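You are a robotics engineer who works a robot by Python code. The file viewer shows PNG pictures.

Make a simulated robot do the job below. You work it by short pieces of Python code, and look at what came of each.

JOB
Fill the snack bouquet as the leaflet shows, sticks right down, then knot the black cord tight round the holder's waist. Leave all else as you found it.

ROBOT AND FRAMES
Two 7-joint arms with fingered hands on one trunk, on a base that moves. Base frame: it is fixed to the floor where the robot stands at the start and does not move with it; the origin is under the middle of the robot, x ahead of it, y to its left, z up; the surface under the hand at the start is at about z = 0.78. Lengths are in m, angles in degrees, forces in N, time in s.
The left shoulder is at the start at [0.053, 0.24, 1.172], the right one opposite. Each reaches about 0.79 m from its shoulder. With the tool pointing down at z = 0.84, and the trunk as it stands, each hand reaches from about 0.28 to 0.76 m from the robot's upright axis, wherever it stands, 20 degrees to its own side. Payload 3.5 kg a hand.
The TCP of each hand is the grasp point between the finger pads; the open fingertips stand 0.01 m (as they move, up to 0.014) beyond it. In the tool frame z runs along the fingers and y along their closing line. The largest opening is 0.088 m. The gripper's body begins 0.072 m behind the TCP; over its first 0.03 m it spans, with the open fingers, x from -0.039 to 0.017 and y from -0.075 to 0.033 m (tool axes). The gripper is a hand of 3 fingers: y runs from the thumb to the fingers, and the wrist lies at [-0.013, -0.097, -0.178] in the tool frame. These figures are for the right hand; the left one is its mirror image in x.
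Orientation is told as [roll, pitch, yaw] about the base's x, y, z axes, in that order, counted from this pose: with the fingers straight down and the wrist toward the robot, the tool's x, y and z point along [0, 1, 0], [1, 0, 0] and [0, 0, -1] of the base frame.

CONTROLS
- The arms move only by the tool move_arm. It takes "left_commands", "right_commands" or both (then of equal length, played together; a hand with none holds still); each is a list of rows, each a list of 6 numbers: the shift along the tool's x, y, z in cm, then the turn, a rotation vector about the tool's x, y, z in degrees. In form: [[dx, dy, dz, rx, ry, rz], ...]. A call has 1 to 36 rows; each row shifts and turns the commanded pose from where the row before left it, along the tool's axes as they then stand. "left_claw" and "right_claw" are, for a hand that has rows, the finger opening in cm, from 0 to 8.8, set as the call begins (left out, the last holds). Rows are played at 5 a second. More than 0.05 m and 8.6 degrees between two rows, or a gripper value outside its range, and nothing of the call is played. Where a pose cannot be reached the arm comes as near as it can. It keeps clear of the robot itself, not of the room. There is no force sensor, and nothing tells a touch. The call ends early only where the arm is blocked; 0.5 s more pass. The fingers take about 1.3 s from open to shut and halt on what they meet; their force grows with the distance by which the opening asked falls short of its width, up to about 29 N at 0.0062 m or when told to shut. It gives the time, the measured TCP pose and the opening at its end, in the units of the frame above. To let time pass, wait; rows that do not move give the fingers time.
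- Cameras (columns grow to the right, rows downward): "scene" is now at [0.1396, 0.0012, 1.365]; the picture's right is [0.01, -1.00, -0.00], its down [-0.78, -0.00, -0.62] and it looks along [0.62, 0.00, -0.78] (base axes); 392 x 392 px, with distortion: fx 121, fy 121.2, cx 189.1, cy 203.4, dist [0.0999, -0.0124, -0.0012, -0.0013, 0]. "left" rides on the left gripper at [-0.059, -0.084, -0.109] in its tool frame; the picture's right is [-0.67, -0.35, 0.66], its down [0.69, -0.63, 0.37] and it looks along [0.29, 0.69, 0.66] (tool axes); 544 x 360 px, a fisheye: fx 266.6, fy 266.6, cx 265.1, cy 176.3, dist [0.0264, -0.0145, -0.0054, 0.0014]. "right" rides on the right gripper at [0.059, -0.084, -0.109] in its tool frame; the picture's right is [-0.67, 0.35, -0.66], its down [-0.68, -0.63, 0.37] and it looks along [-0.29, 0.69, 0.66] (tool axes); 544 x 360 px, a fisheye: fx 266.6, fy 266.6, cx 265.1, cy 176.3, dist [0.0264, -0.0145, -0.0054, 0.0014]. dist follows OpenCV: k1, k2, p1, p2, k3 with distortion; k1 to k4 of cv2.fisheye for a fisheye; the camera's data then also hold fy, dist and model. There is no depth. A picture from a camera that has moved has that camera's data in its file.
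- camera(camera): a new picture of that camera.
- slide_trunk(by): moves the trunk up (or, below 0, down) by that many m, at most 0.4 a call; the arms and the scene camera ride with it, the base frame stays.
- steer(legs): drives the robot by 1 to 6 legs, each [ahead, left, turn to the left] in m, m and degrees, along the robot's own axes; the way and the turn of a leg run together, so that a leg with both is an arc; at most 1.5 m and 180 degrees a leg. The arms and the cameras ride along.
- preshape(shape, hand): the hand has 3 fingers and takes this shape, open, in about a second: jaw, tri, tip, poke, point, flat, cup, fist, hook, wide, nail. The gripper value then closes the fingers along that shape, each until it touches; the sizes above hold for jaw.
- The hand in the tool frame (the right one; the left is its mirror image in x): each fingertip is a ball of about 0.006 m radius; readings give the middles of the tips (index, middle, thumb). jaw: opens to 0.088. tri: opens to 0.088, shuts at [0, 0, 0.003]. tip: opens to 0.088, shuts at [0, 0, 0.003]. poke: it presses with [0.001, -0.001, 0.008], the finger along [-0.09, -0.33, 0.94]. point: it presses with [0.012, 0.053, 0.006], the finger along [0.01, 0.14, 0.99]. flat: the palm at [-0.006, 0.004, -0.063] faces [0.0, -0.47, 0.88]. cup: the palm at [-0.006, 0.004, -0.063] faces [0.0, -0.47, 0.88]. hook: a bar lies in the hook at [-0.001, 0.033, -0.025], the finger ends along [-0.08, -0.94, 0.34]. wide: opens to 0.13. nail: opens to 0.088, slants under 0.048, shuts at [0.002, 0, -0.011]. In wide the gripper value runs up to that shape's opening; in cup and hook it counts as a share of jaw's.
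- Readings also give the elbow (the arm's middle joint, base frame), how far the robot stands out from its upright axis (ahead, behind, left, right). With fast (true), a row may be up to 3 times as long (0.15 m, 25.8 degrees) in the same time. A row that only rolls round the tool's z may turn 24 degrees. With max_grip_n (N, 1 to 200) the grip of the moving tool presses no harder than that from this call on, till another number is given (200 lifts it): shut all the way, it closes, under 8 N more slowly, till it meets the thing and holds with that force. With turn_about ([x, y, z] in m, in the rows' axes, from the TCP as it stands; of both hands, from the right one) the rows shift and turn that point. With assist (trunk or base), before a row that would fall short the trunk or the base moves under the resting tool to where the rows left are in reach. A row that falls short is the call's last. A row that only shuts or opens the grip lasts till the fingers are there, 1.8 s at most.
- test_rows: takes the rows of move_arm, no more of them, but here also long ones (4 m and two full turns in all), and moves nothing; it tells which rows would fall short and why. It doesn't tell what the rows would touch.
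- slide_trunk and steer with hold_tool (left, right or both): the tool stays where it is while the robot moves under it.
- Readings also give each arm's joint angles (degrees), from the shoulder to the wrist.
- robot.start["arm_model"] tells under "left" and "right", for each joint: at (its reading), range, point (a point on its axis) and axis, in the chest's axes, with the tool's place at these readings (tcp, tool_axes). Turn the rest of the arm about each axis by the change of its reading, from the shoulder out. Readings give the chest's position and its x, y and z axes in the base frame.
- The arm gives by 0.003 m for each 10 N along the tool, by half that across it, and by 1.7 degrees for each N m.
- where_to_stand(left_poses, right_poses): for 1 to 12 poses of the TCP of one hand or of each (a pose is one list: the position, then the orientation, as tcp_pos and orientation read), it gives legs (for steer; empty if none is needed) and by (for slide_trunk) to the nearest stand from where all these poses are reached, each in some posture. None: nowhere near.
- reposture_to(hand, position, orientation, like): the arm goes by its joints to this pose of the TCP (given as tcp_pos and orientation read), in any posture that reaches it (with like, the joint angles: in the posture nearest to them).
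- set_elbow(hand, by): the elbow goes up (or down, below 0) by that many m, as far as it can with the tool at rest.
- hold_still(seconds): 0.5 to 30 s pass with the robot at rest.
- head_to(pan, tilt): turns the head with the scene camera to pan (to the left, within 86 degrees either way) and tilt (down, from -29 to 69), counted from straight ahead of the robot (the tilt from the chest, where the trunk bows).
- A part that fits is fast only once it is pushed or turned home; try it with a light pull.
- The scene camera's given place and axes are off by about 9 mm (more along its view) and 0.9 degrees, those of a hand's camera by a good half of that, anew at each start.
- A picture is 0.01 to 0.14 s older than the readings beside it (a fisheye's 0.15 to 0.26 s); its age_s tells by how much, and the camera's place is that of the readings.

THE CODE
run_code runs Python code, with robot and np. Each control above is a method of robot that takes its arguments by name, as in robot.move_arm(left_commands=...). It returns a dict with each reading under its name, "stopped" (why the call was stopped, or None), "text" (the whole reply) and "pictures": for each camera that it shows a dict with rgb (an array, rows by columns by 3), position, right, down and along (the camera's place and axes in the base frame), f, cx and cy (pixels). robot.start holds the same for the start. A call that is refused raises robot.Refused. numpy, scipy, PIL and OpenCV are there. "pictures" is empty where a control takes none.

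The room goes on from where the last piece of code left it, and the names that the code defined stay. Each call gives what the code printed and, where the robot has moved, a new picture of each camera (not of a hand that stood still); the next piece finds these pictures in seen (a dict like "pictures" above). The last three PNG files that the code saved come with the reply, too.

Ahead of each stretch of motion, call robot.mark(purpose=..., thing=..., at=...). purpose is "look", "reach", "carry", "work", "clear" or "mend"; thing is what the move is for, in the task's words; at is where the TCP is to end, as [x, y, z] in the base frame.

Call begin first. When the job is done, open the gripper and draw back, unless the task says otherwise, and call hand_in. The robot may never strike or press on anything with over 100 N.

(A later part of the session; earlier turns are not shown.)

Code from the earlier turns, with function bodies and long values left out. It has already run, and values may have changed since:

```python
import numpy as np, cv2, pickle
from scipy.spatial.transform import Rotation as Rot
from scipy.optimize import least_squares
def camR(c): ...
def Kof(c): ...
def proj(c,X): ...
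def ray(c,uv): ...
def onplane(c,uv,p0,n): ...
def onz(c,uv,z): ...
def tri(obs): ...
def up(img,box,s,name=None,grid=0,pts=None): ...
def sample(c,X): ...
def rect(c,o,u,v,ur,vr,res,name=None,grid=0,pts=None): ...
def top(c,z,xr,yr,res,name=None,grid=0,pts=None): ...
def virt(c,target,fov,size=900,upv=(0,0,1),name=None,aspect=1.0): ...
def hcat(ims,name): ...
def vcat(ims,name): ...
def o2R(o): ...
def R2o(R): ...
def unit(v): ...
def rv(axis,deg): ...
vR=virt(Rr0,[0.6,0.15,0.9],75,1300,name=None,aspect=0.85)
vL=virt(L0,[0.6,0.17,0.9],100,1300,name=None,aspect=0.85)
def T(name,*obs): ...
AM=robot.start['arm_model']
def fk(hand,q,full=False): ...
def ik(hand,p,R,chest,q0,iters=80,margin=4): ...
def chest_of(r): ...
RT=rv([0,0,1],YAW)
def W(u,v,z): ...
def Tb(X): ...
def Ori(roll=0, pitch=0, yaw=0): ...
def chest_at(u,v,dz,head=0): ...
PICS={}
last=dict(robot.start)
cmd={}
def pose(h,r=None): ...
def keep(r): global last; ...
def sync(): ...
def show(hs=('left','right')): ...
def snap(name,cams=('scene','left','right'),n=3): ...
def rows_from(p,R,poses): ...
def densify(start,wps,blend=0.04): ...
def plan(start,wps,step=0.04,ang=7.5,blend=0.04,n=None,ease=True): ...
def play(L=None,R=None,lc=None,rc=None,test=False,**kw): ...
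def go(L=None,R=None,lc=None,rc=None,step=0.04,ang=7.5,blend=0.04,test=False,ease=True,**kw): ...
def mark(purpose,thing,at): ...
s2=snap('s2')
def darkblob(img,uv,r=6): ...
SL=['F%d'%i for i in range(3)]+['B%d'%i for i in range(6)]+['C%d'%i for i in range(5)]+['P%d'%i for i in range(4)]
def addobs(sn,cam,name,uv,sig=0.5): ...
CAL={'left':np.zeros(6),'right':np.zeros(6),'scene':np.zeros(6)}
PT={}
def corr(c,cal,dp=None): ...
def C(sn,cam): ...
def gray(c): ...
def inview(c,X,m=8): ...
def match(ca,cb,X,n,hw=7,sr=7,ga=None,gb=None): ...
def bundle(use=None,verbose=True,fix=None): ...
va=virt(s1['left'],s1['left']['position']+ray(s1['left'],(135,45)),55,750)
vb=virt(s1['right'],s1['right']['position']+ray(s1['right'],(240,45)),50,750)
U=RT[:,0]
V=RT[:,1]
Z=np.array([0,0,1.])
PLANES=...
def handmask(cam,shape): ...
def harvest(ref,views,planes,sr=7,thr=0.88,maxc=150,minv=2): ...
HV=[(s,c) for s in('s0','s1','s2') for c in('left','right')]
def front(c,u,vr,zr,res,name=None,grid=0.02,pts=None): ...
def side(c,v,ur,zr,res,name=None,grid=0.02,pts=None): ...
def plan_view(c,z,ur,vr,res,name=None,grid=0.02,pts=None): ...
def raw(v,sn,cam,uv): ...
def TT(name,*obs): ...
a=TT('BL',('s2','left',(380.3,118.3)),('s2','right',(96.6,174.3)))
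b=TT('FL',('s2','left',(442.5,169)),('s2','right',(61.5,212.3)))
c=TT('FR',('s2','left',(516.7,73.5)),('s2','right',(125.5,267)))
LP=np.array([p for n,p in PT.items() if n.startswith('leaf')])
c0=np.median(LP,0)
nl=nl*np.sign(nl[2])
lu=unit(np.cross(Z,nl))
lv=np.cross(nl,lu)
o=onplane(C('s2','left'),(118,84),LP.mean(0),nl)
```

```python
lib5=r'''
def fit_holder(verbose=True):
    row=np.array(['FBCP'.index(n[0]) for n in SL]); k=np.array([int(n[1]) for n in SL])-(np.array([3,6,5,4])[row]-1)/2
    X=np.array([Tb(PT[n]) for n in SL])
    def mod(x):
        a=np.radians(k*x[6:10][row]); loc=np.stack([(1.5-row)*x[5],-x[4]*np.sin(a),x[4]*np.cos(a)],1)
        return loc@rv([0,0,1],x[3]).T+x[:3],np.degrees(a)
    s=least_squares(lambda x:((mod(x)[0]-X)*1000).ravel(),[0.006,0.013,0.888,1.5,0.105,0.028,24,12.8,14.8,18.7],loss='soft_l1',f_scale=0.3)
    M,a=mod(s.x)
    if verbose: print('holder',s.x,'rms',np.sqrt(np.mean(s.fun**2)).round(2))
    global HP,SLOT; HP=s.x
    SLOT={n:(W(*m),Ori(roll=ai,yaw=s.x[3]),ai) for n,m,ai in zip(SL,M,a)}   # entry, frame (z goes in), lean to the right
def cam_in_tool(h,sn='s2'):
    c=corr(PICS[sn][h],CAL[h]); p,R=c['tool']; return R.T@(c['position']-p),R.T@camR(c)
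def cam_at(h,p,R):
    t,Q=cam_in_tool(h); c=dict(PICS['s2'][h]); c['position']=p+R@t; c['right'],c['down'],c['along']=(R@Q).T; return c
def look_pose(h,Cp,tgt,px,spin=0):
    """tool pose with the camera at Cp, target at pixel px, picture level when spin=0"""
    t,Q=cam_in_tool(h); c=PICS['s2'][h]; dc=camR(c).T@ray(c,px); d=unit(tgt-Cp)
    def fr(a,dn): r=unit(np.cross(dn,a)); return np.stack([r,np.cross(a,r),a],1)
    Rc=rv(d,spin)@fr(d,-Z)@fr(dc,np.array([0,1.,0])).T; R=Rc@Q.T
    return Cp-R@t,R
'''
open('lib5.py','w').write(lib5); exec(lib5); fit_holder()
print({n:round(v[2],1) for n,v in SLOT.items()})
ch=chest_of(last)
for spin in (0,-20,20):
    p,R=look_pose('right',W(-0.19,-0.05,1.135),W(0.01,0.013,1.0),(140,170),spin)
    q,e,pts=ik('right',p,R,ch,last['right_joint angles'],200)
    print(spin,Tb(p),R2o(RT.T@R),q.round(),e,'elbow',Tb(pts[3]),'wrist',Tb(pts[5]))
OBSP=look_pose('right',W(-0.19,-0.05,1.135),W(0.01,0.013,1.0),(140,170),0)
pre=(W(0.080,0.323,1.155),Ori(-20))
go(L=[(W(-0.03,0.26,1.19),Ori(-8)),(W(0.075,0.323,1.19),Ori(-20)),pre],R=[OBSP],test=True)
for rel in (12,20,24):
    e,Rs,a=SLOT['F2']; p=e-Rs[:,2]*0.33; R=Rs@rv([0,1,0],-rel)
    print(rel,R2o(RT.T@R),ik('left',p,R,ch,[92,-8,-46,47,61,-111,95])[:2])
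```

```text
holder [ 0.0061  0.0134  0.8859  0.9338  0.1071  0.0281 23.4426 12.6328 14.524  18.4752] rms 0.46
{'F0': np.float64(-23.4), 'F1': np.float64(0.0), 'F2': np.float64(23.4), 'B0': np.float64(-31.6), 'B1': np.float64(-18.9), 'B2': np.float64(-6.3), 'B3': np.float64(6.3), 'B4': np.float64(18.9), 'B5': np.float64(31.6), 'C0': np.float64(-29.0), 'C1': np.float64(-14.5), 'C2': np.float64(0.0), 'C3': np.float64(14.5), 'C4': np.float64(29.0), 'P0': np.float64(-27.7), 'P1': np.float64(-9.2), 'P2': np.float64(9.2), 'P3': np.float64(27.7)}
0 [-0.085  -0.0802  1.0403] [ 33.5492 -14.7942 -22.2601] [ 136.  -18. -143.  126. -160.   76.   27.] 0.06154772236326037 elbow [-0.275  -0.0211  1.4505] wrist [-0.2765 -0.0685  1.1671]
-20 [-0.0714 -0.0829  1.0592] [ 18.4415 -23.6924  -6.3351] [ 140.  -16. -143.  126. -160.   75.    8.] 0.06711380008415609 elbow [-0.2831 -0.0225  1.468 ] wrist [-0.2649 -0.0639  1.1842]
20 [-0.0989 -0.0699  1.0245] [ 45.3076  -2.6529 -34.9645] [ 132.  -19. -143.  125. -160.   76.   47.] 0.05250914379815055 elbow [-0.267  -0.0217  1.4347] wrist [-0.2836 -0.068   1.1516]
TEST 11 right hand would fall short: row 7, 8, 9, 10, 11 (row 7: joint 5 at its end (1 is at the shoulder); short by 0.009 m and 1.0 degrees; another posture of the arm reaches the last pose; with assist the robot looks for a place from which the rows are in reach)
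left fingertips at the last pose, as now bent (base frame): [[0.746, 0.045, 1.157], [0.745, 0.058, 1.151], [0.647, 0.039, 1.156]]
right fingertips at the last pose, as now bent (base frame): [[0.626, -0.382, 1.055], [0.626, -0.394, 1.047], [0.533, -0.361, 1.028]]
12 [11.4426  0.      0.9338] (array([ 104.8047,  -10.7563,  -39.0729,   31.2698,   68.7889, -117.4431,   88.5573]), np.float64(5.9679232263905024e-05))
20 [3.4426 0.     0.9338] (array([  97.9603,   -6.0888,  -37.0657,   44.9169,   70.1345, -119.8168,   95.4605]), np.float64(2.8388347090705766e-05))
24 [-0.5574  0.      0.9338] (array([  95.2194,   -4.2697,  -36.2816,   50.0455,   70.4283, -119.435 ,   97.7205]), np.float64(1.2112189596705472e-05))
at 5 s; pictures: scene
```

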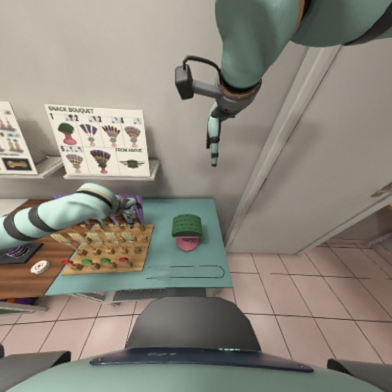

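```python
rng=np.random.default_rng(0)
def sols(h,p,R,chs,n=40):
    rg=np.array(AM[h]['range']); out=[]
    for i in range(n):
        q,e,pts=ik(h,p,R,chs,rg[:,0]+(rg[:,1]-rg[:,0])*rng.uniform(0.1,0.9,7),60)
        if e<0.002: out.append((min((q-rg[:,0]).min(),(rg[:,1]-q).min()),q,Tb(pts[3])))
    return sorted(out,key=lambda a:-a[0])
for Cp,spin in ((W(-0.19,-0.05,1.135),0),(W(-0.17,-0.09,1.135),0),(W(-0.17,-0.09,1.135),-25)):
    p,R=look_pose('right',Cp,W(0.01,0.013,1.0),(140,170),spin); print(Tb(p),R2o(RT.T@R))
    for m,q,el in sols('right',p,R,ch)[:10]: print('  ',round(m),q.round(),el.round(2))
```

```text
[-0.085  -0.0802  1.0403] [ 33.5492 -14.7942 -22.2601]
   17 [ -7.  -1. -28. 127.   1. -74.  73.] [-0.48 -0.23  1.03]
   16 [ -2.   6. -32. 128.   2. -78.  83.] [-0.46 -0.27  1.03]
   16 [  -2.    7.  -32.  128.  138.   78. -140.] [-0.46 -0.27  1.03]
   16 [ -1.   9. -33. 128.   3. -79.  87.] [-0.45 -0.29  1.03]
   16 [  6.  18. -39. 128.   5. -84. 101.] [-0.42 -0.33  1.04]
   16 [ 10.  23. -43. 128.   7. -87. 109.] [-0.4  -0.35  1.05]
   15 [ 24.  35. -57. 129.  13. -95. 131.] [-0.33 -0.4   1.1 ]
   15 [  29.   39.  -62.  129.  137.   97. -100.] [-0.31 -0.41  1.12]
   15 [  83.   39. -116.  129.  147.  106.  -49.] [-0.17 -0.35  1.32]
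   15 [  42.   43.  -75.  129.   20. -101.  154.] [-0.27 -0.42  1.16]
[-0.0614 -0.0974  1.0399] [ 33.3586 -14.5723  -9.9171]
   19 [  5.  20. -27. 125.  23. -71.  77.] [-0.42 -0.34  1.04]
   19 [ 11.  29. -35. 125.  21. -70.  90.] [-0.39 -0.38  1.06]
   19 [ 15.  34. -39. 125.  20. -70.  98.] [-0.37 -0.41  1.08]
   19 [ 15.  35. -40. 125.  20. -70.  98.] [-0.37 -0.41  1.08]
   19 [ -3.  -4. -14. 124.  26. -73.  47.] [-0.46 -0.22  1.03]
   18 [ 21.  41. -47. 126.  19. -70. 109.] [-0.35 -0.43  1.11]
   18 [ 41.  53. -70. 126.  15. -72. 135.] [-0.28 -0.46  1.19]
   15 [  81.   51. -116.  126.  149.   78.  -45.] [-0.19 -0.4   1.33]
   14 [ -4.  -9. -11. 124.  26. -74.  41.] [-0.47 -0.2   1.03]
   13 [ -4. -10. -11. 124.  26. -74.  41.] [-0.47 -0.2   1.03]
[-0.0444 -0.0959  1.0636] [ 14.0413 -24.9667  10.4917]
   20 [  3.  -1. -14. 124.  29. -75.  28.] [-0.43 -0.24  1.03]
   20 [  7.  11. -21. 124.  28. -73.  42.] [-0.41 -0.3   1.03]
   19 [ 10.  18. -25. 125.  27. -72.  50.] [-0.39 -0.33  1.04]
   19 [ 14.  26. -31. 125.  26. -71.  60.] [-0.38 -0.37  1.06]
   19 [ 14.  27. -31. 125.  25. -71.  62.] [-0.37 -0.37  1.07]
   19 [ 16.  30. -34. 125.  25. -70.  67.] [-0.36 -0.39  1.08]
   18 [ 34.  48. -56. 126.  20. -69.  97.] [-0.3  -0.45  1.16]
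   18 [  77.   55. -105.  126.   12.  -72.  144.] [-0.21 -0.43  1.32]
   18 [ 58.  56. -83. 126.  15. -69. 124.] [-0.24 -0.45  1.26]
   18 [ 62.  56. -88. 126.  14. -70. 128.] [-0.23 -0.45  1.27]
at 5 s; pictures: none, as the robot has not moved
```

```python
OBSP=look_pose('right',W(-0.195,-0.065,1.135),W(0.01,0.013,1.0),(135,170),0); print(Tb(OBSP[0]),R2o(RT.T@OBSP[1]))
qo,e,_=ik('right',*OBSP,ch,[15,30,-42,126,15,-78,105]); print(qo,e)
q0=np.array(last['right_joint angles'])
for t in np.linspace(0,1,11):
    p,R,pts,_=fk('right',q0+(qo-q0)*t,True); print(round(t,1),Tb(ch[0]+ch[1]@p).round(2),'wrist',Tb(ch[0]+ch[1]@pts[5]).round(2),'elb',Tb(ch[0]+ch[1]@pts[3]).round(2))
```

```text
[-0.0867 -0.0909  1.0428] [ 33.8674 -16.0625 -19.8821]
[  9.7557  27.6946 -43.108  129.9461   7.894  -82.9972 108.2131] 2.7576761622563134e-05
0.0 [-0.08 -0.06  1.4 ] wrist [-0.18 -0.07  1.57] elb [-0.26 -0.35  1.56]
0.1 [-0.1   0.    1.33] wrist [-0.15 -0.07  1.52] elb [-0.22 -0.35  1.52]
0.2 [-0.14  0.06  1.31] wrist [-0.14 -0.07  1.46] elb [-0.19 -0.35  1.47]
0.3 [-0.16  0.1   1.31] wrist [-0.14 -0.08  1.4 ] elb [-0.18 -0.36  1.41]
0.4 [-0.16  0.12  1.32] wrist [-0.14 -0.08  1.35] elb [-0.17 -0.37  1.35]
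0.5 [-0.13  0.11  1.33] wrist [-0.15 -0.09  1.31] elb [-0.18 -0.37  1.28]
0.6 [-0.09  0.09  1.31] wrist [-0.16 -0.1   1.27] elb [-0.2  -0.38  1.22]
0.7 [-0.06  0.05  1.27] wrist [-0.18 -0.11  1.23] elb [-0.24 -0.38  1.17]
0.8 [-0.04  0.    1.2 ] wrist [-0.2  -0.12  1.2 ] elb [-0.28 -0.38  1.12]
0.9 [-0.05 -0.04  1.12] wrist [-0.22 -0.13  1.18] elb [-0.34 -0.38  1.08]
1.0 [-0.09 -0.09  1.04] wrist [-0.25 -0.15  1.15] elb [-0.4  -0.38  1.06]
at 5 s; pictures: none, as the robot has not moved
```

```python
mark('reach','right fan',W(0.080,0.323,1.10))
go(L=[(W(-0.02,0.26,1.18),Ori(-8)),(W(0.07,0.323,1.185),Ori(-20)),pre],lc=3.6)
s3=snap('s3'); show()
mark('look','slots of the holder',OBSP[0])
r=keep(robot.reposture_to(hand='right',position=[float(x) for x in OBSP[0]],orientation=[float(x) for x in R2o(OBSP[1])],like=[15,32,-47,130,9,-84,112])); print(r['text'])
cmd['right']=OBSP
s4=snap('s4'); show()
```

```text
left rows 7 err mm [-2.7 -0.5  1.5] deg [ 0.1 -0.2  0. ] gap 0.0364
left uvz [0.0773 0.3225 1.1565] rpy(table) [-19.9  -0.2  -0. ] gap 0.0364 q [39.5, 61.1, -19.2, 87.6, 94.4, -79.1, 48.9] elb [-0.29  0.46  1.24]
right uvz [-0.079  -0.0601  1.3937] rpy(table) [ 0.   0.3 -0.3] gap 0.0877 q [130.2, 54.5, -86.1, 108.6, -112.7, 97.5, -127.8] elb [-0.26 -0.35  1.56]
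t 8.0 stopped None
t: 12.6
left_tcp_pos: [0.6959, 0.044, 1.1564]
left_orientation: [-19.9, -0.1, 6.4]
left_finger_gap: 0.0364
left_shape: jaw
left_fingertips: [[-0.005, 0.0241, 0.0031], [0.0092, 0.0235, 0.0026], [0.0021, -0.0234, 0.0019]]
left_joint angles: [39.7, 61.0, -19.3, 87.4, 94.4, -79.1, 48.8]
left_elbow: [0.314, 0.1404, 1.2422]
right_tcp_pos: [0.5781, -0.3847, 1.0423]
right_orientation: [34.0, -15.8, -13.7]
right_finger_gap: 0.0875
right_shape: jaw
right_fingertips: [[0.0052, 0.0491, 0.0026], [-0.0086, 0.0494, 0.003], [0.0005, -0.0499, 0.0008]]
right_joint angles: [12.6, 31.3, -46.3, 131.0, 8.9, -85.2, 114.1]
right_elbow: [0.3138, -0.7152, 1.0694]
trunk travel left (down, up): [-0.4, 0.054]
robot x, y, heading: [0.1784, -0.353, 6.0]
stands out: [0.61, 0.232, 0.551, 0.448]
chest position: [0.153, -0.3531, 1.3256]
chest axes: [[0.9944, 0.1055, -0.0105], [-0.1055, 0.9944, -0.0008], [0.0104, 0.002, 0.9999]]
head pan, tilt: [0.4, 45.0]
left uvz [0.0773 0.3224 1.1564] rpy(table) [-19.9  -0.1   0. ] gap 0.0364 q [39.7, 61.0, -19.3, 87.4, 94.4, -79.1, 48.8] elb [-0.29  0.46  1.24]
right uvz [-0.0875 -0.0905  1.0423] rpy(table) [ 34.  -15.8 -20.1] gap 0.0875 q [12.6, 31.3, -46.3, 131.0, 8.9, -85.2, 114.1] elb [-0.39 -0.39  1.07]
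t 12.6 stopped None
at 13 s; pictures: scene, right, left
```

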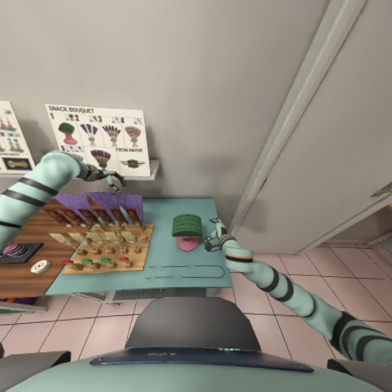

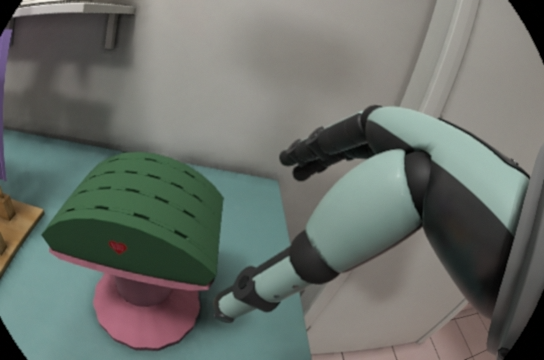

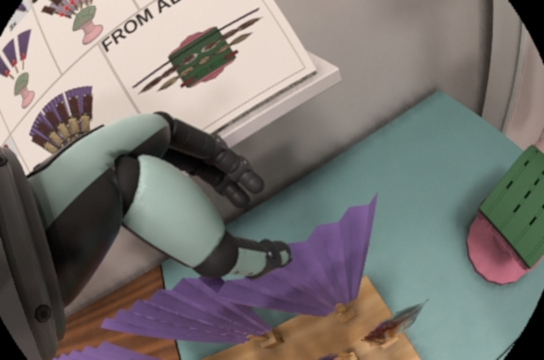

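```python
def slot_obs(sn,cam,names=SL,r=6,sig=0.3,tol=4):
    c=C(sn,cam); out=[]
    for n in names:
        e,Rs,a=SLOT[n]
        if not inview(c,e,12): continue
        if unit(c['position']-e)@(-Rs[:,2])<0.3: continue
        uv=proj(c,e); b=darkblob(c['rgb'],uv,r)
        if b is None or b[1]<0.25 or np.linalg.norm(b[0]-uv)>tol: continue
        addobs(sn,cam,n,b[0],sig); out.append((n,(b[0]-uv).round(1)))
    return out
print(slot_obs('s4','right',r=8,tol=6)); print(slot_obs('s4','left'))
PLANES[3]=('leaf',LP.mean(0),nl,PLANES[3][3]); PLANES[6]=('bar',W(0.0,0,0),U,PLANES[6][3]); PLANES[0]=('tab',W(0,0,0.783),Z,PLANES[0][3])
HV=HV+[('s4','left'),('s4','right')]
for v in HV[-2:]: harvest(v,HV,PLANES,minv=1,thr=0.9)
RES=bundle(verbose=2); fit_holder()
c=C('s4','right'); up(c['rgb'],(35,140,235,300),6,'a.png',grid=20,pts=[proj(c,SLOT[n][0]) for n in SL])
c=C('s4','left'); up(c['rgb'],(190,150,440,360),5,'b.png',grid=20,pts=[proj(c,W(0.08,v,1.12)) for v in (0.25,0.323,0.396)]+[proj(c,c['tool'][0]+c['tool'][1]@np.array(t)) for t in c['tips']])
```

```text
[('F1', array([3.7, 2.1])), ('F2', array([5.1, 2.4])), ('B1', array([2.7, 2.9])), ('B2', array([4., 3.])), ('B3', array([4.2, 3. ])), ('C1', array([3., 4.]))]
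[('F0', array([0. , 3.3])), ('F1', array([0.1, 3.1])), ('B0', array([-0.3,  3.6])), ('B1', array([-0.2,  3.6]))]
('s4', 'left') 38
('s4', 'right') 11
left rot [-0.1  0.2 -0.1] mm [5.3 3.6 1.1] +- [0.09 0.12 0.08] [1.1 1.5 1.5]
right rot [-0.11  0.25  0.49] mm [-3.5  4.8  6.7] +- [0.11 0.08 0.1 ] [1.2 1.4 1.8]
scene rot [0. 0. 0.] mm [0. 0. 0.] +- [0.6 0.6 0.6] [6. 6. 6.]
   ('s0', 'left') 46 med px 0.1 dp [-0.09  0.14 -0.01] [-0.8 -0.8 -0.3]
   ('s0', 'right') 150 med px 0.15 dp [ 0.04  0.23 -0.05] [ 0.5 -0.1 -0.4]
   ('s1', 'left') 102 med px 0.19 dp [ 0.   -0.   -0.03] [0.6 0.6 0.2]
   ('s1', 'right') 150 med px 0.16 dp [-0.02 -0.44  0.11] [-0.1 -0.1  0.2]
   ('s2', 'left') 82 med px 0.08 dp [ 0.05 -0.03  0.03] [-0.8  0.5 -0.2]
   ('s2', 'right') 36 med px 0.12 dp [-0.06  0.18  0.01] [-0.5 -0.2  0.3]
   ('s4', 'left') 42 med px 0.05 dp [ 0.05 -0.09  0.05] [ 0.9 -0.2  0.3]
   ('s4', 'right') 17 med px 0.14 dp [ 0.06  0.04 -0.06] [0.2 0.4 0. ]
holder [ 0.0016  0.0097  0.8772  0.8591  0.109   0.028  23.055  12.373  14.2216 18.0707] rms 0.43
at 13 s; pictures: a.png, b.png
```

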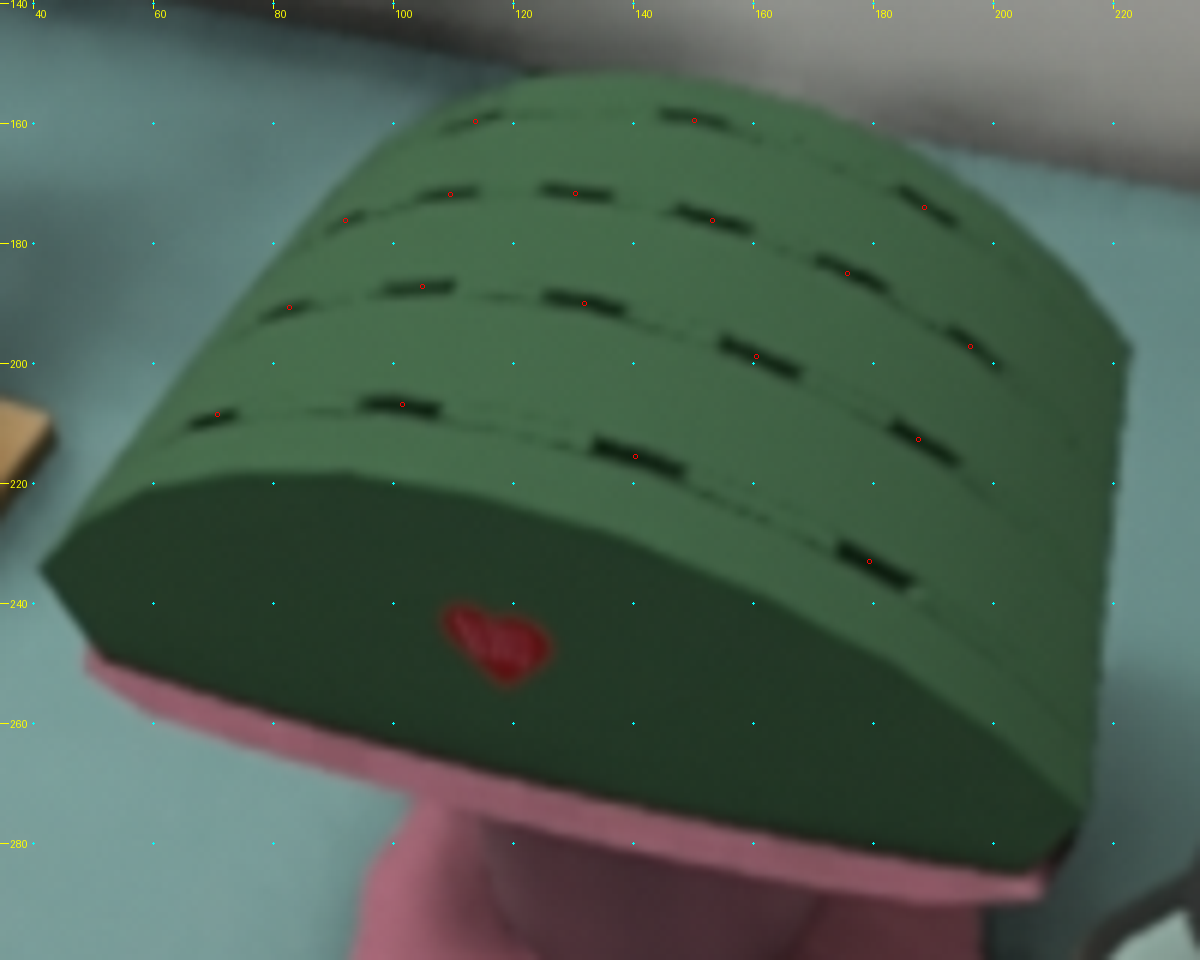

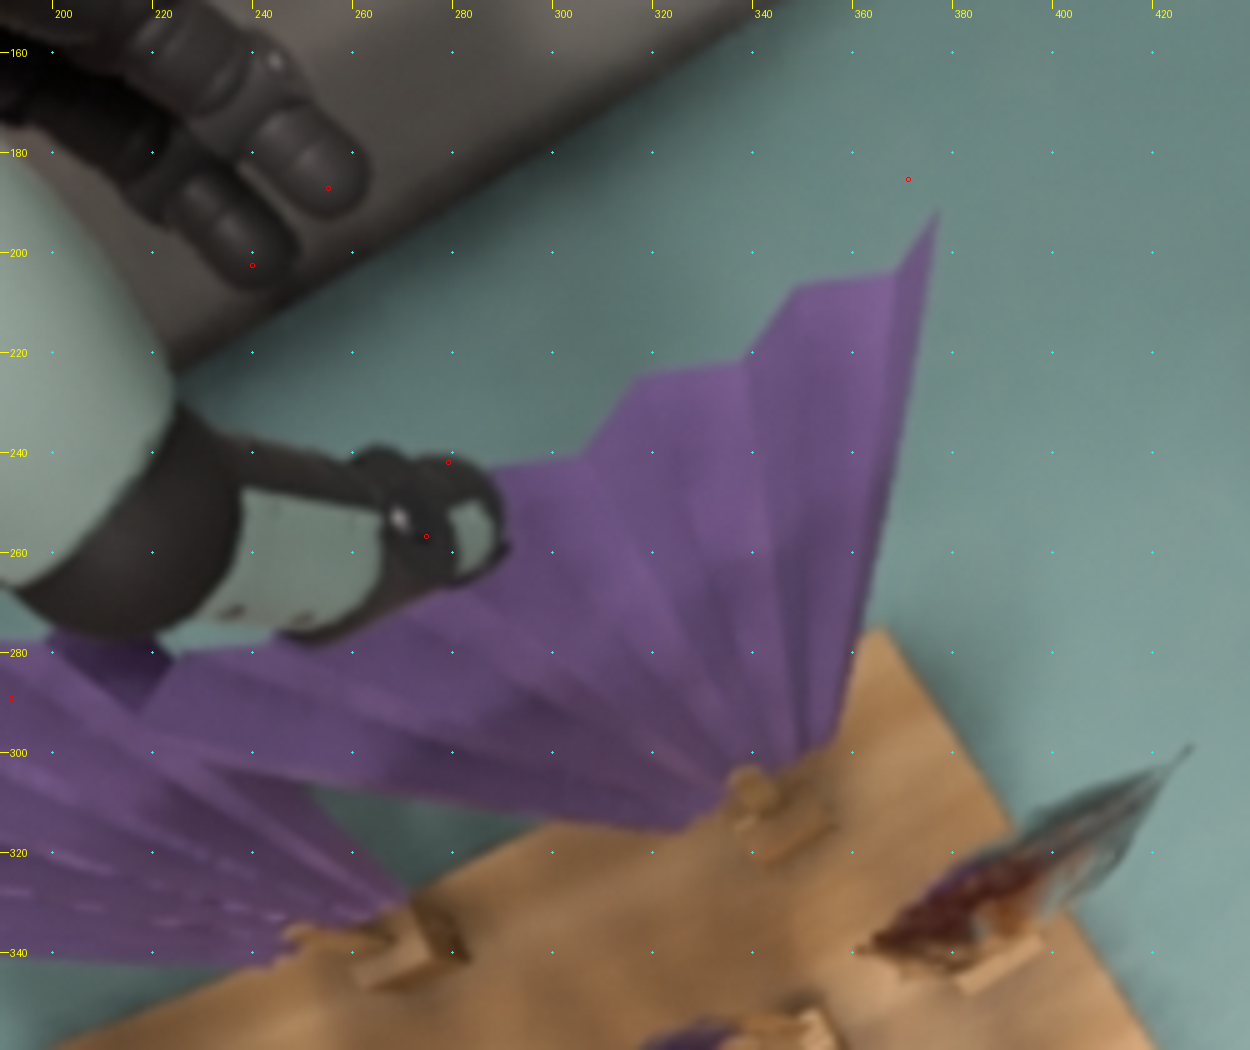

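```python
for h in('left','right'):
    for sn in('s0','s1','s2','s3','s4'):
        c=PICS[sn][h]; p,R=c['tool']; Q=R.T@camR(c)
        if sn=='s0': Q0=Q
        rd=PICS[sn]['read']; chs=chest_of(rd); pf,Rf=fk(h,rd[h+'_joint angles']); pf=chs[0]+chs[1]@pf; Rf=chs[1]@Rf
        print(h,sn,(R.T@(c['position']-p)*1000).round(1),np.degrees(Rot.from_matrix(Q@Q0.T).as_rotvec()).round(2),'| fk-read',((pf-p)*1000).round(1),np.degrees(Rot.from_matrix(Rf@R.T).as_rotvec()).round(2))
print(slot_obs('s4','right',r=8,tol=3))
hcat([up(s4['left']['rgb'],(220,155,275,215),10,grid=10),up(s2['left']['rgb'],(205,140,260,200),10,grid=10)],'a.png')
hcat([up(s4['right']['rgb'],(270,135,325,195),10,grid=10)],'b.png')
for h,sn in (('left','s4'),('left','s2'),('right','s4')):
    c=corr(PICS[sn][h],CAL[h]); c0=PICS[sn][h]; X=np.array([c['tool'][0]+c['tool'][1]@np.array(t) for t in c['tips']])
    print(h,sn,proj(c,X).round(1).tolist(),'uncal',proj(c0,X).round(1).tolist())
```

```text
left s0 [ -58.5  -84.7 -109.1] [0. 0. 0.] | fk-read [-3.1 -1.1  1.7] [ 0.08 -0.17 -0.02]
left s1 [ -59.1  -83.7 -108.5] [ 0.12 -0.03 -0.07] | fk-read [-1.7 -1.   1.7] [ 0.04 -0.23  0.02]
left s2 [ -59.9  -84.5 -109.7] [ 0.2  -0.04 -0.05] | fk-read [-4.1 -0.2  2.6] [ 0.16 -0.12 -0.04]
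left s3 [ -58.6  -84.1 -109.9] [ 0.42 -0.23 -0.05] | fk-read [-3.5  0.3  2.9] [-0.09  0.01  0.04]
left s4 [ -58.5  -84.2 -109.7] [ 0.34 -0.24 -0.01] | fk-read [-3.   0.7  1.9] [-0.07 -0.13 -0.01]
right s0 [  57.3  -82.5 -110.8] [0. 0. 0.] | fk-read [-2.4 -1.5  3. ] [-0.05  0.    0.  ]
right s1 [  58.6  -82.2 -109. ] [0.   0.22 0.01] | fk-read [-2.6 -0.9  1. ] [ 0.05 -0.08  0.06]
right s2 [  58.   -83.  -107.7] [-0.36  0.13 -0.04] | fk-read [-3.7 -0.6  1.3] [ 0.   -0.16  0.08]
right s3 [  58.9  -83.9 -109.3] [-0.4   0.07 -0.05] | fk-read [-3.  -0.2  2.2] [ 0.05 -0.27 -0.  ]
right s4 [  57.5  -82.1 -109.5] [-0.18  0.04 -0.18] | fk-read [-1.8  0.1  2.1] [-0.05 -0.26  0.14]
[('F0', array([ 0.3, -0.1])), ('F1', array([ 0. , -0.3])), ('F2', array([ 0.3, -0.2])), ('B1', array([-0.3,  0.1])), ('B2', array([ 0.4, -0. ])), ('B3', array([-0.1, -0.1])), ('B4', array([1. , 0.2])), ('B5', array([ 0.1, -0.1])), ('C1', array([-0.4,  0.3])), ('C2', array([0.4, 0.1])), ('C3', array([0.6, 0.4])), ('C4', array([0.6, 0.5])), ('P0', array([-0.7,  0.9])), ('P1', array([0.1, 0.4])), ('P2', array([0.1, 0.3])), ('P3', array([0.7, 0.9]))]
left s4 [[254.9, 185.6], [239.8, 201.1], [274.7, 255.1]] uncal [[264.4, 191.9], [249.2, 207.1], [285.7, 261.4]]
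left s2 [[240.7, 162.0], [229.3, 175.0], [296.9, 299.8]] uncal [[249.4, 167.8], [237.8, 180.6], [308.7, 305.5]]
right s4 [[280.7, 160.1], [294.0, 174.5], [219.8, 303.8]] uncal [[276.2, 168.3], [289.0, 182.2], [215.0, 306.0]]
at 13 s; pictures: a.png, b.png
```

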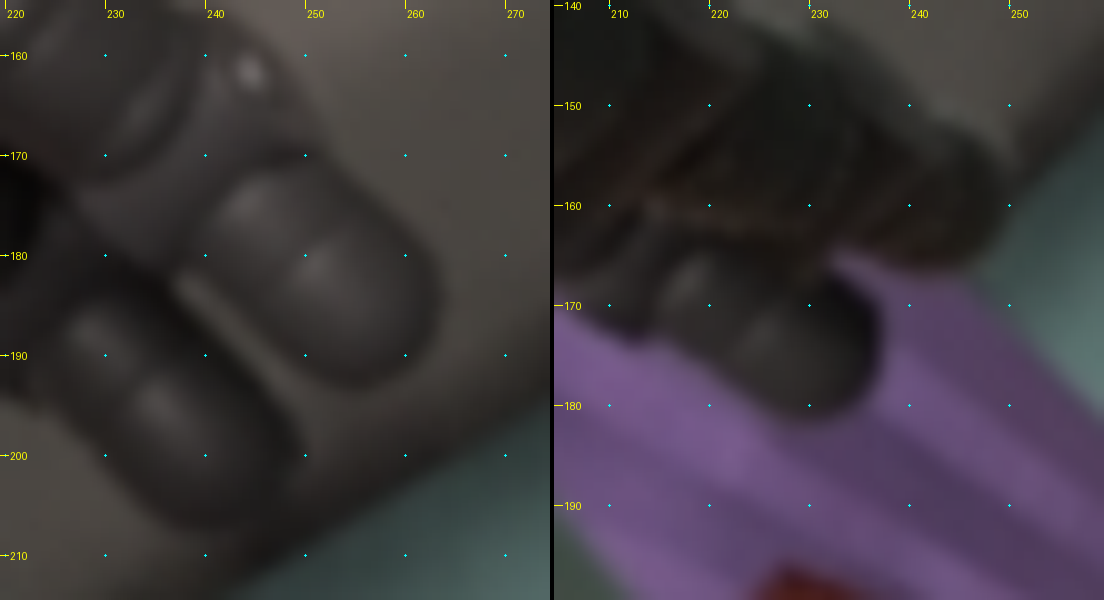

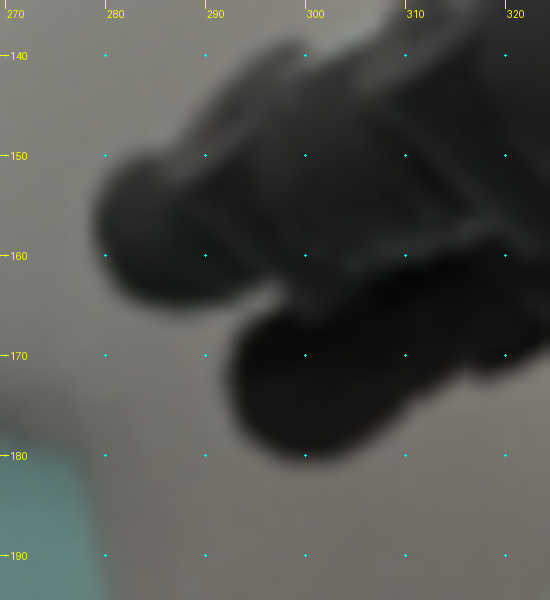

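```python
src=open('lib4.py').read()
src=src.replace("return np.concatenate(out+[x[:18]/sc,x[o1:o2]/sd])","return np.concatenate(out+[x[:18]/sc,x[o1:o2]/sd,tipres(x)])")
src=src.replace("    for j in range(o2): Sp[r+j,j]=1\n","    for j in range(o2): Sp[r+j,j]=1\n    for j,(hh,_,_) in enumerate(TIPS): Sp[r+o2+2*j:r+o2+2*j+2,6*cams.index(hh):6*cams.index(hh)+6]=1\n")
src=src.replace("        if verbose>1:","        print('cost',(fx@fx).round(1),'tips',(tipres(x)*1.5).round(1))\n        if verbose>1:")
src=src.replace("[np.radians(.08)]*3,[.0005]*3","[np.radians(.1)]*3,[.0006]*3")
src=src[src.index('def corr'):]
src+=r'''
MOUNT={}
for h in('left','right'):
    ts=[];Qs=[]
    for sn in('s0','s1','s2','s4'):
        c=pickle.load(open('snap_%s.pkl'%sn,'rb'))[h]; p,R=c['tool']; ts.append(R.T@(c['position']-p)); Qs.append(R.T@camR(c))
    MOUNT[h]=(np.mean(ts,0),Rot.from_matrix(Qs).mean().as_matrix())
FKOFF={}
def fkpose(h,rd):
    chs=chest_of(rd); pf,Rf=fk(h,rd[h+'_joint angles']); return chs[0]+chs[1]@pf,chs[1]@Rf
def rebase(sn,w=(1,1,1)):
    for h in('left','right'):
        if h not in PICS[sn]: continue
        c=PICS[sn][h]
        if 'orig' not in c: c['orig']=(np.array(c['position']),camR(c),c['tool'])
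        cp,cR,(tp,tR)=c['orig']; t,Q=MOUNT[h]; R1=cR@Q.T; p1=cp-R1@t
        pf,Rf=fkpose(h,PICS[sn]['read']); pf=pf-np.array([-0.0029,-0.0003,0.002]); Rf=rv([0,1,0],0.14)@Rf
        R=Rot.from_matrix([R1,tR,Rf]).mean(weights=w).as_matrix(); p=np.average([p1,tp,pf],0,weights=[w[0],w[1],w[2]*0.3])
        c['tool']=(p,R); c['position']=p+R@t; c['right'],c['down'],c['along']=(R@Q).T
def toolcam(h,cal=None):
    t,Q=MOUNT[h]; c=dict(PICS['s2'][h]); c.pop('tool'); c['position']=t; c['right'],c['down'],c['along']=Q.T
    return corr(c,CAL[h] if cal is None else cal)
def tipres(x):
    cs={'left':toolcam('left',x[:6]),'right':toolcam('right',x[6:12])}
    return np.concatenate([(proj(cs[h],X)-uv)/1.5 for h,X,uv in TIPS])
'''
open('lib4b.py','w').write(src); exec(src)
TIPS=[('left',s4['left']['tips'][0],(254.7,184.5)),('left',s4['left']['tips'][1],(240.7,198.7)),('left',s2['left']['tips'][0],(242.2,159.3)),('left',s2['left']['tips'][1],(229.8,174.3)),('right',s4['right']['tips'][0],(286.9,157.5)),('right',s4['right']['tips'][1],(300,172.7))]
for w in ((1,0,0),(0,1,0),(0,0,1),(1,1,1)):
    for sn in PICS: rebase(sn,w)
    print(w); RES=bundle(verbose=2); fit_holder()
```

```text
(1, 0, 0)
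left rot [-0.03  0.18 -0.02] mm [5.2 5.2 1.4] +- [0.09 0.12 0.09] [0.5 0.5 1.1]
right rot [-0.15  0.26  0.58] mm [-6.   5.3  6.6] +- [0.11 0.09 0.1 ] [0.6 0.7 1.2]
scene rot [0. 0. 0.] mm [0. 0. 0.] +- [0.6 0.6 0.6] [6. 6. 6.]
cost 640.7 tips [ 0.4 -0.7 -0.7  0.7 -1.  -0.1  0.  -1.9 -1.7  1.  -1.7  0.2]
   ('s0', 'left') 46 med px 0.11 dp [-0.09  0.14  0.01] [-0.7 -0.8 -0.3]
   ('s0', 'right') 150 med px 0.15 dp [ 0.05  0.19 -0.06] [ 0.8 -0.1 -0. ]
   ('s1', 'left') 102 med px 0.2 dp [-0.01 -0.01 -0.05] [ 0.7  0.5 -0. ]
   ('s1', 'right') 150 med px 0.16 dp [-0.01 -0.5   0.1 ] [-0.1 -0.3  0.3]
   ('s2', 'left') 82 med px 0.08 dp [ 0.06 -0.01  0.04] [-1.1  0.7 -0.5]
   ('s2', 'right') 36 med px 0.17 dp [-0.04  0.2   0.01] [-0.4 -0.1  0.6]
   ('s4', 'left') 42 med px 0.05 dp [ 0.05 -0.09  0.03] [ 0.5 -0.2  0.4]
   ('s4', 'right') 27 med px 0.1 dp [ 0.01  0.1  -0.06] [ 0.3  0.4 -0.4]
holder [ 0.0002  0.0113  0.8799  0.8398  0.1057  0.028  23.668  12.8011 14.7605 18.7285] rms 0.44
(0, 1, 0)
left rot [-0.09  0.03 -0.03] mm [5.5 5.1 1.3] +- [0.09 0.12 0.09] [0.5 0.5 1.1]
right rot [-0.08  0.17  0.61] mm [-5.5  5.6  7. ] +- [0.11 0.09 0.1 ] [0.6 0.7 1.2]
scene rot [0. 0. 0.] mm [0. 0. 0.] +- [0.6 0.6 0.6] [6. 6. 6.]
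cost 626.0 tips [ 0.6 -0.8 -0.5  0.6 -0.8 -0.2  0.2 -2.1 -2.   0.9 -2.   0.1]
   ('s0', 'left') 46 med px 0.12 dp [-0.04  0.02 -0.  ] [-0.7 -0.3  0. ]
   ('s0', 'right') 150 med px 0.16 dp [-0.06  0.28 -0.1 ] [ 0.3 -0.7  1.2]
   ('s1', 'left') 102 med px 0.19 dp [ 0.01 -0.03 -0.01] [ 1.1  0.3 -0.5]
   ('s1', 'right') 150 med px 0.15 dp [ 0.11 -0.39  0.06] [-0.3  0.4 -0.5]
   ('s2', 'left') 82 med px 0.07 dp [0.08 0.04 0.02] [-1.2  0.4 -0.2]
   ('s2', 'right') 36 med px 0.18 dp [0.01 0.03 0.03] [ 0.  -0.1  0.3]
   ('s4', 'left') 42 med px 0.04 dp [-0.04 -0.03  0.02] [ 0.2 -0.1  0.2]
   ('s4', 'right') 27 med px 0.1 dp [-0.03  0.05 -0.02] [ 0.5  0.1 -0.5]
holder [ 0.0011  0.0117  0.8787  0.9169  0.106   0.0281 23.6711 12.8042 14.7829 18.7506] rms 0.42
(0, 0, 1)
left rot [-0.04  0.15 -0.16] mm [5.3 5.1 0.6] +- [0.09 0.12 0.09] [0.5 0.5 1.1]
right rot [-0.07  0.3   0.58] mm [-6.1  5.3  5.9] +- [0.11 0.09 0.1 ] [0.6 0.7 1.2]
scene rot [0. 0. 0.] mm [0. 0. 0.] +- [0.6 0.6 0.6] [6. 6. 6.]
cost 607.3 tips [ 0.4 -0.6 -0.7  0.7 -0.9  0.   0.1 -1.9 -1.8  1.4 -1.8  0.5]
   ('s0', 'left') 46 med px 0.13 dp [-0.07  0.02  0.03] [-0.3 -0.3  0.4]
   ('s0', 'right') 150 med px 0.15 dp [-0.03  0.22 -0.03] [ 0.4 -0.5  0.2]
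   ('s1', 'left') 102 med px 0.2 dp [ 0.01  0.04 -0.03] [ 0.3  0.6 -0.4]
   ('s1', 'right') 150 med px 0.16 dp [ 0.04 -0.38  0.08] [-0.1  0.3  0.1]
   ('s2', 'left') 82 med px 0.08 dp [ 0.01 -0.02  0.08] [-0.4  0.6 -0.6]
   ('s2', 'right') 36 med px 0.13 dp [ 0.04  0.04 -0.01] [0.2 0.2 0.4]
   ('s4', 'left') 42 med px 0.05 dp [ 0.04 -0.06 -0.06] [-0.1 -0.7  0.3]
   ('s4', 'right') 27 med px 0.1 dp [-0.02  0.11 -0.04] [ 0.1 -0.1 -0.3]
holder [ 0.      0.0119  0.8806  0.9023  0.1057  0.028  23.655  12.7944 14.7501 18.7178] rms 0.45
(1, 1, 1)
left rot [-0.06  0.12 -0.05] mm [5.4 5.1 1.2] +- [0.09 0.12 0.09] [0.5 0.5 1.1]
right rot [-0.11  0.25  0.61] mm [-5.8  5.4  6.6] +- [0.11 0.09 0.1 ] [0.6 0.7 1.2]
scene rot [0. 0. 0.] mm [0. 0. 0.] +- [0.6 0.6 0.6] [6. 6. 6.]
cost 619.3 tips [ 0.5 -0.7 -0.6  0.7 -0.9 -0.1  0.1 -2.  -1.9  1.  -1.9  0.2]
   ('s0', 'left') 46 med px 0.12 dp [-0.07  0.06  0.  ] [-0.6 -0.5 -0.1]
   ('s0', 'right') 150 med px 0.15 dp [-0.01  0.23 -0.07] [ 0.6 -0.4  0.5]
   ('s1', 'left') 102 med px 0.2 dp [ 0.   -0.01 -0.03] [ 0.8  0.4 -0.3]
   ('s1', 'right') 150 med px 0.15 dp [ 0.05 -0.42  0.08] [-0.2  0.1 -0.1]
   ('s2', 'left') 82 med px 0.08 dp [0.05 0.01 0.05] [-1.   0.5 -0.4]
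   ('s2', 'right') 36 med px 0.16 dp [-0.    0.1   0.01] [-0.1 -0.1  0.5]
   ('s4', 'left') 42 med px 0.05 dp [ 0.02 -0.06  0.01] [ 0.3 -0.2  0.3]
   ('s4', 'right') 27 med px 0.1 dp [-0.01  0.08 -0.05] [ 0.3  0.2 -0.4]
holder [ 0.0006  0.0116  0.8795  0.8839  0.1058  0.0281 23.6754 12.8081 14.7771 18.7456] rms 0.43
at 13 s; pictures: none, as the robot has not moved
```

```python
a=TT('fanR topright',('s0','right',(268.5,98.8)),('s2','right',(66,71)),('s4','left',(377.3,191.3)))
a=TT('fanR topright',('s2','right',(66,71)),('s4','left',(377.3,191.3)))
c=C('s4','left')
for uv in ((368.5,204),(348.5,206.5),(338,222),(317,225),(305.5,241),(286,243.5)): print(uv,Tb(onz(c,uv,a[2]+0.003)))
print(Tb(onz(c,(200,301),a[2])))
hcat([plan_view(c,a[2]+0.003,(0.03,0.13),(0.22,0.42),0.0002,grid=0.01)],'a.png')
vcat([hcat([front(C(*v),0.072,(0.27,0.37),(0.77,0.93),0.0003,grid=0.01) for v in (('s0','right'),('s2','right'),('s2','left'),('s4','left'))],None)],'b.png')
up(s4['left']['rgb'],(20,0,330,190),4.4,'c.png')
show()
```

```text
fanR topright [0.0785 0.2479 1.1067] [array([0.6, 0.4]), array([ 0.2, -0.2]), array([-1.1,  1.5])]
fanR topright [0.0778 0.2471 1.1079] [array([ 0.2, -0.2]), array([0.3, 0.6])]
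(368.5, 204) [0.0722 0.2588 1.1109]
(348.5, 206.5) [0.0792 0.2711 1.1109]
(338, 222) [0.0733 0.2833 1.1109]
(317, 225) [0.0799 0.2965 1.1109]
(305.5, 241) [0.0738 0.3088 1.1109]
(286, 243.5) [0.0798 0.3214 1.1109]
[0.073  0.3994 1.1079]
left uvz [0.0773 0.3224 1.1564] rpy(table) [-19.9  -0.1   0. ] gap 0.0364 q [39.7, 61.0, -19.3, 87.4, 94.4, -79.1, 48.8] elb [-0.29  0.46  1.24]
right uvz [-0.0875 -0.0905  1.0423] rpy(table) [ 34.  -15.8 -20.1] gap 0.0875 q [12.6, 31.3, -46.3, 131.0, 8.9, -85.2, 114.1] elb [-0.39 -0.39  1.07]
t 12.6 stopped None
at 13 s; pictures: a.png, b.png, c.png
```

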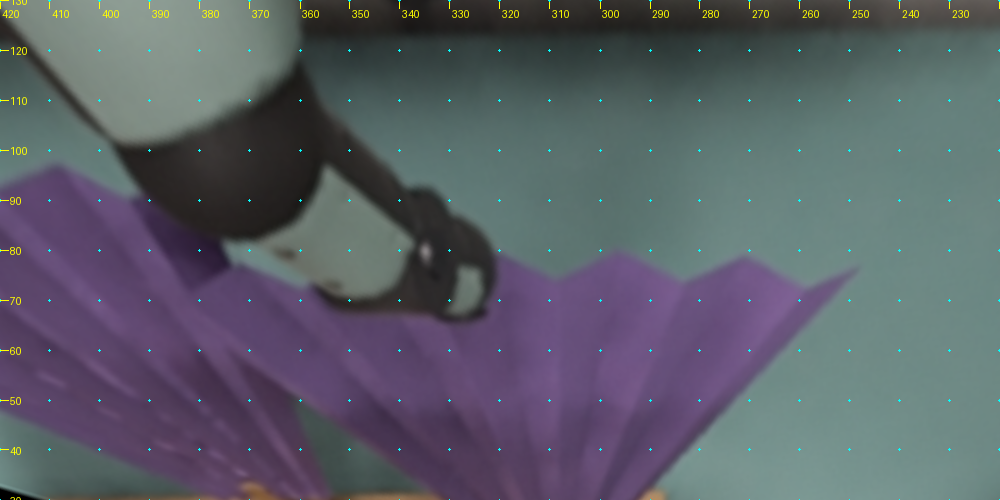

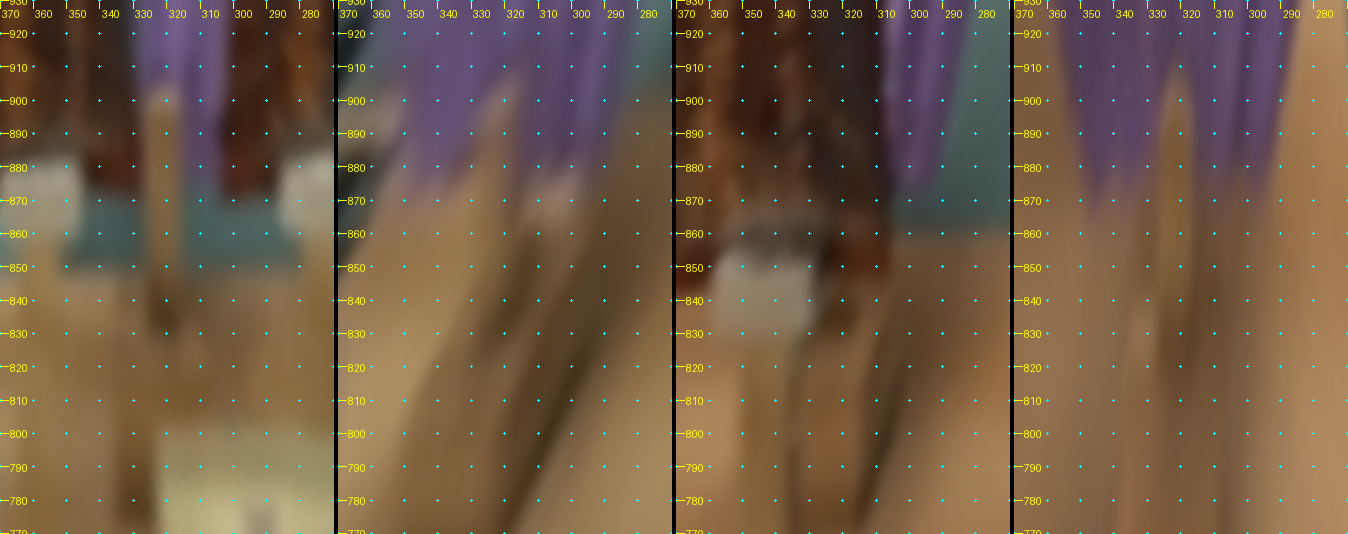

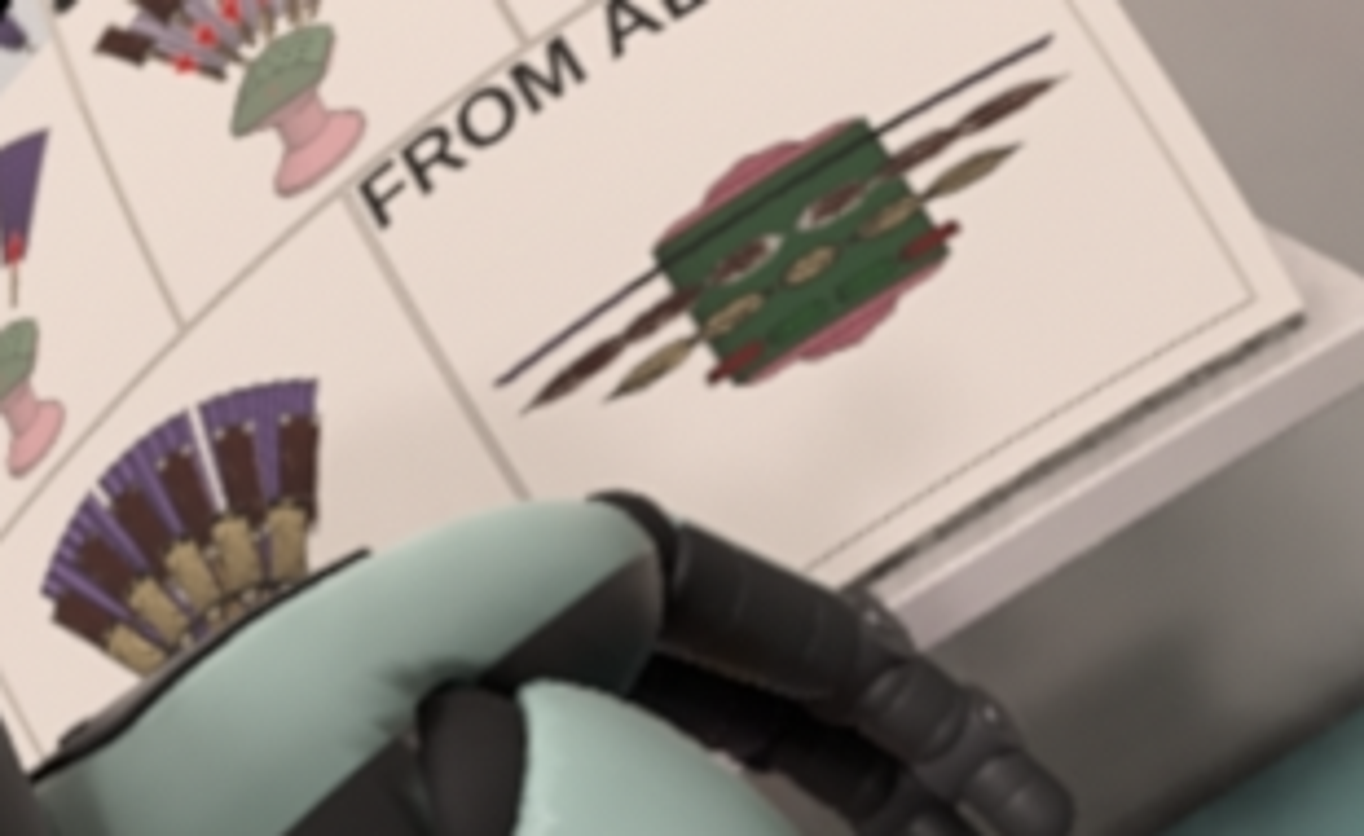

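```python
def snap2(name,cams=('scene','left','right'),n=3):
    o=snap(name,cams,n); rebase(name); pickle.dump(o,open('snap_%s.pkl'%name,'wb')); return o
def hold(h,n=1): return [cmd[h]]*n
cmd['left']=s4['left']['tool']; print(Tb(cmd['left'][0]),R2o(RT.T@cmd['left'][1]))
g=(W(0.0755,0.3225,1.094),Ori(-20))
mark('reach','right fan',g[0])
go(L=[g],step=0.025)
s5=snap2('s5',('left',))
play(L=hold('left'),lc=0,max_grip_n=14)
s6=snap2('s6',('left',)); show(('left',)); print(last['left_fingertips'])
hcat([up(s['left']['rgb'],(200,130,420,330),3.2,grid=20) for s in (s5,s6)],'a.png')
```

```text
[0.0772 0.3226 1.1564] [-19.9743  -0.0409  -0.0283]
left rows 4 err mm [ 0.9  0.1 -1. ] deg [-0.2  0.1  0.1] gap 0.0364
left rows 1 err mm [-0.7  0.9 -1.1] deg [-0.  -0.   0.1] gap 0.0032
left uvz [0.0748 0.3234 1.0929] rpy(table) [-20.    0.    0.1] gap 0.0032 q [34.1, 57.1, -19.9, 85.7, 88.3, -71.9, 43.5] elb [-0.3   0.45  1.21]
t 15.7 stopped None
[[-0.0052, 0.0075, 0.0045], [0.0091, 0.0045, 0.0046], [0.0001, -0.0121, 0.0036]]
at 16 s; pictures: scene, left, a.png
```

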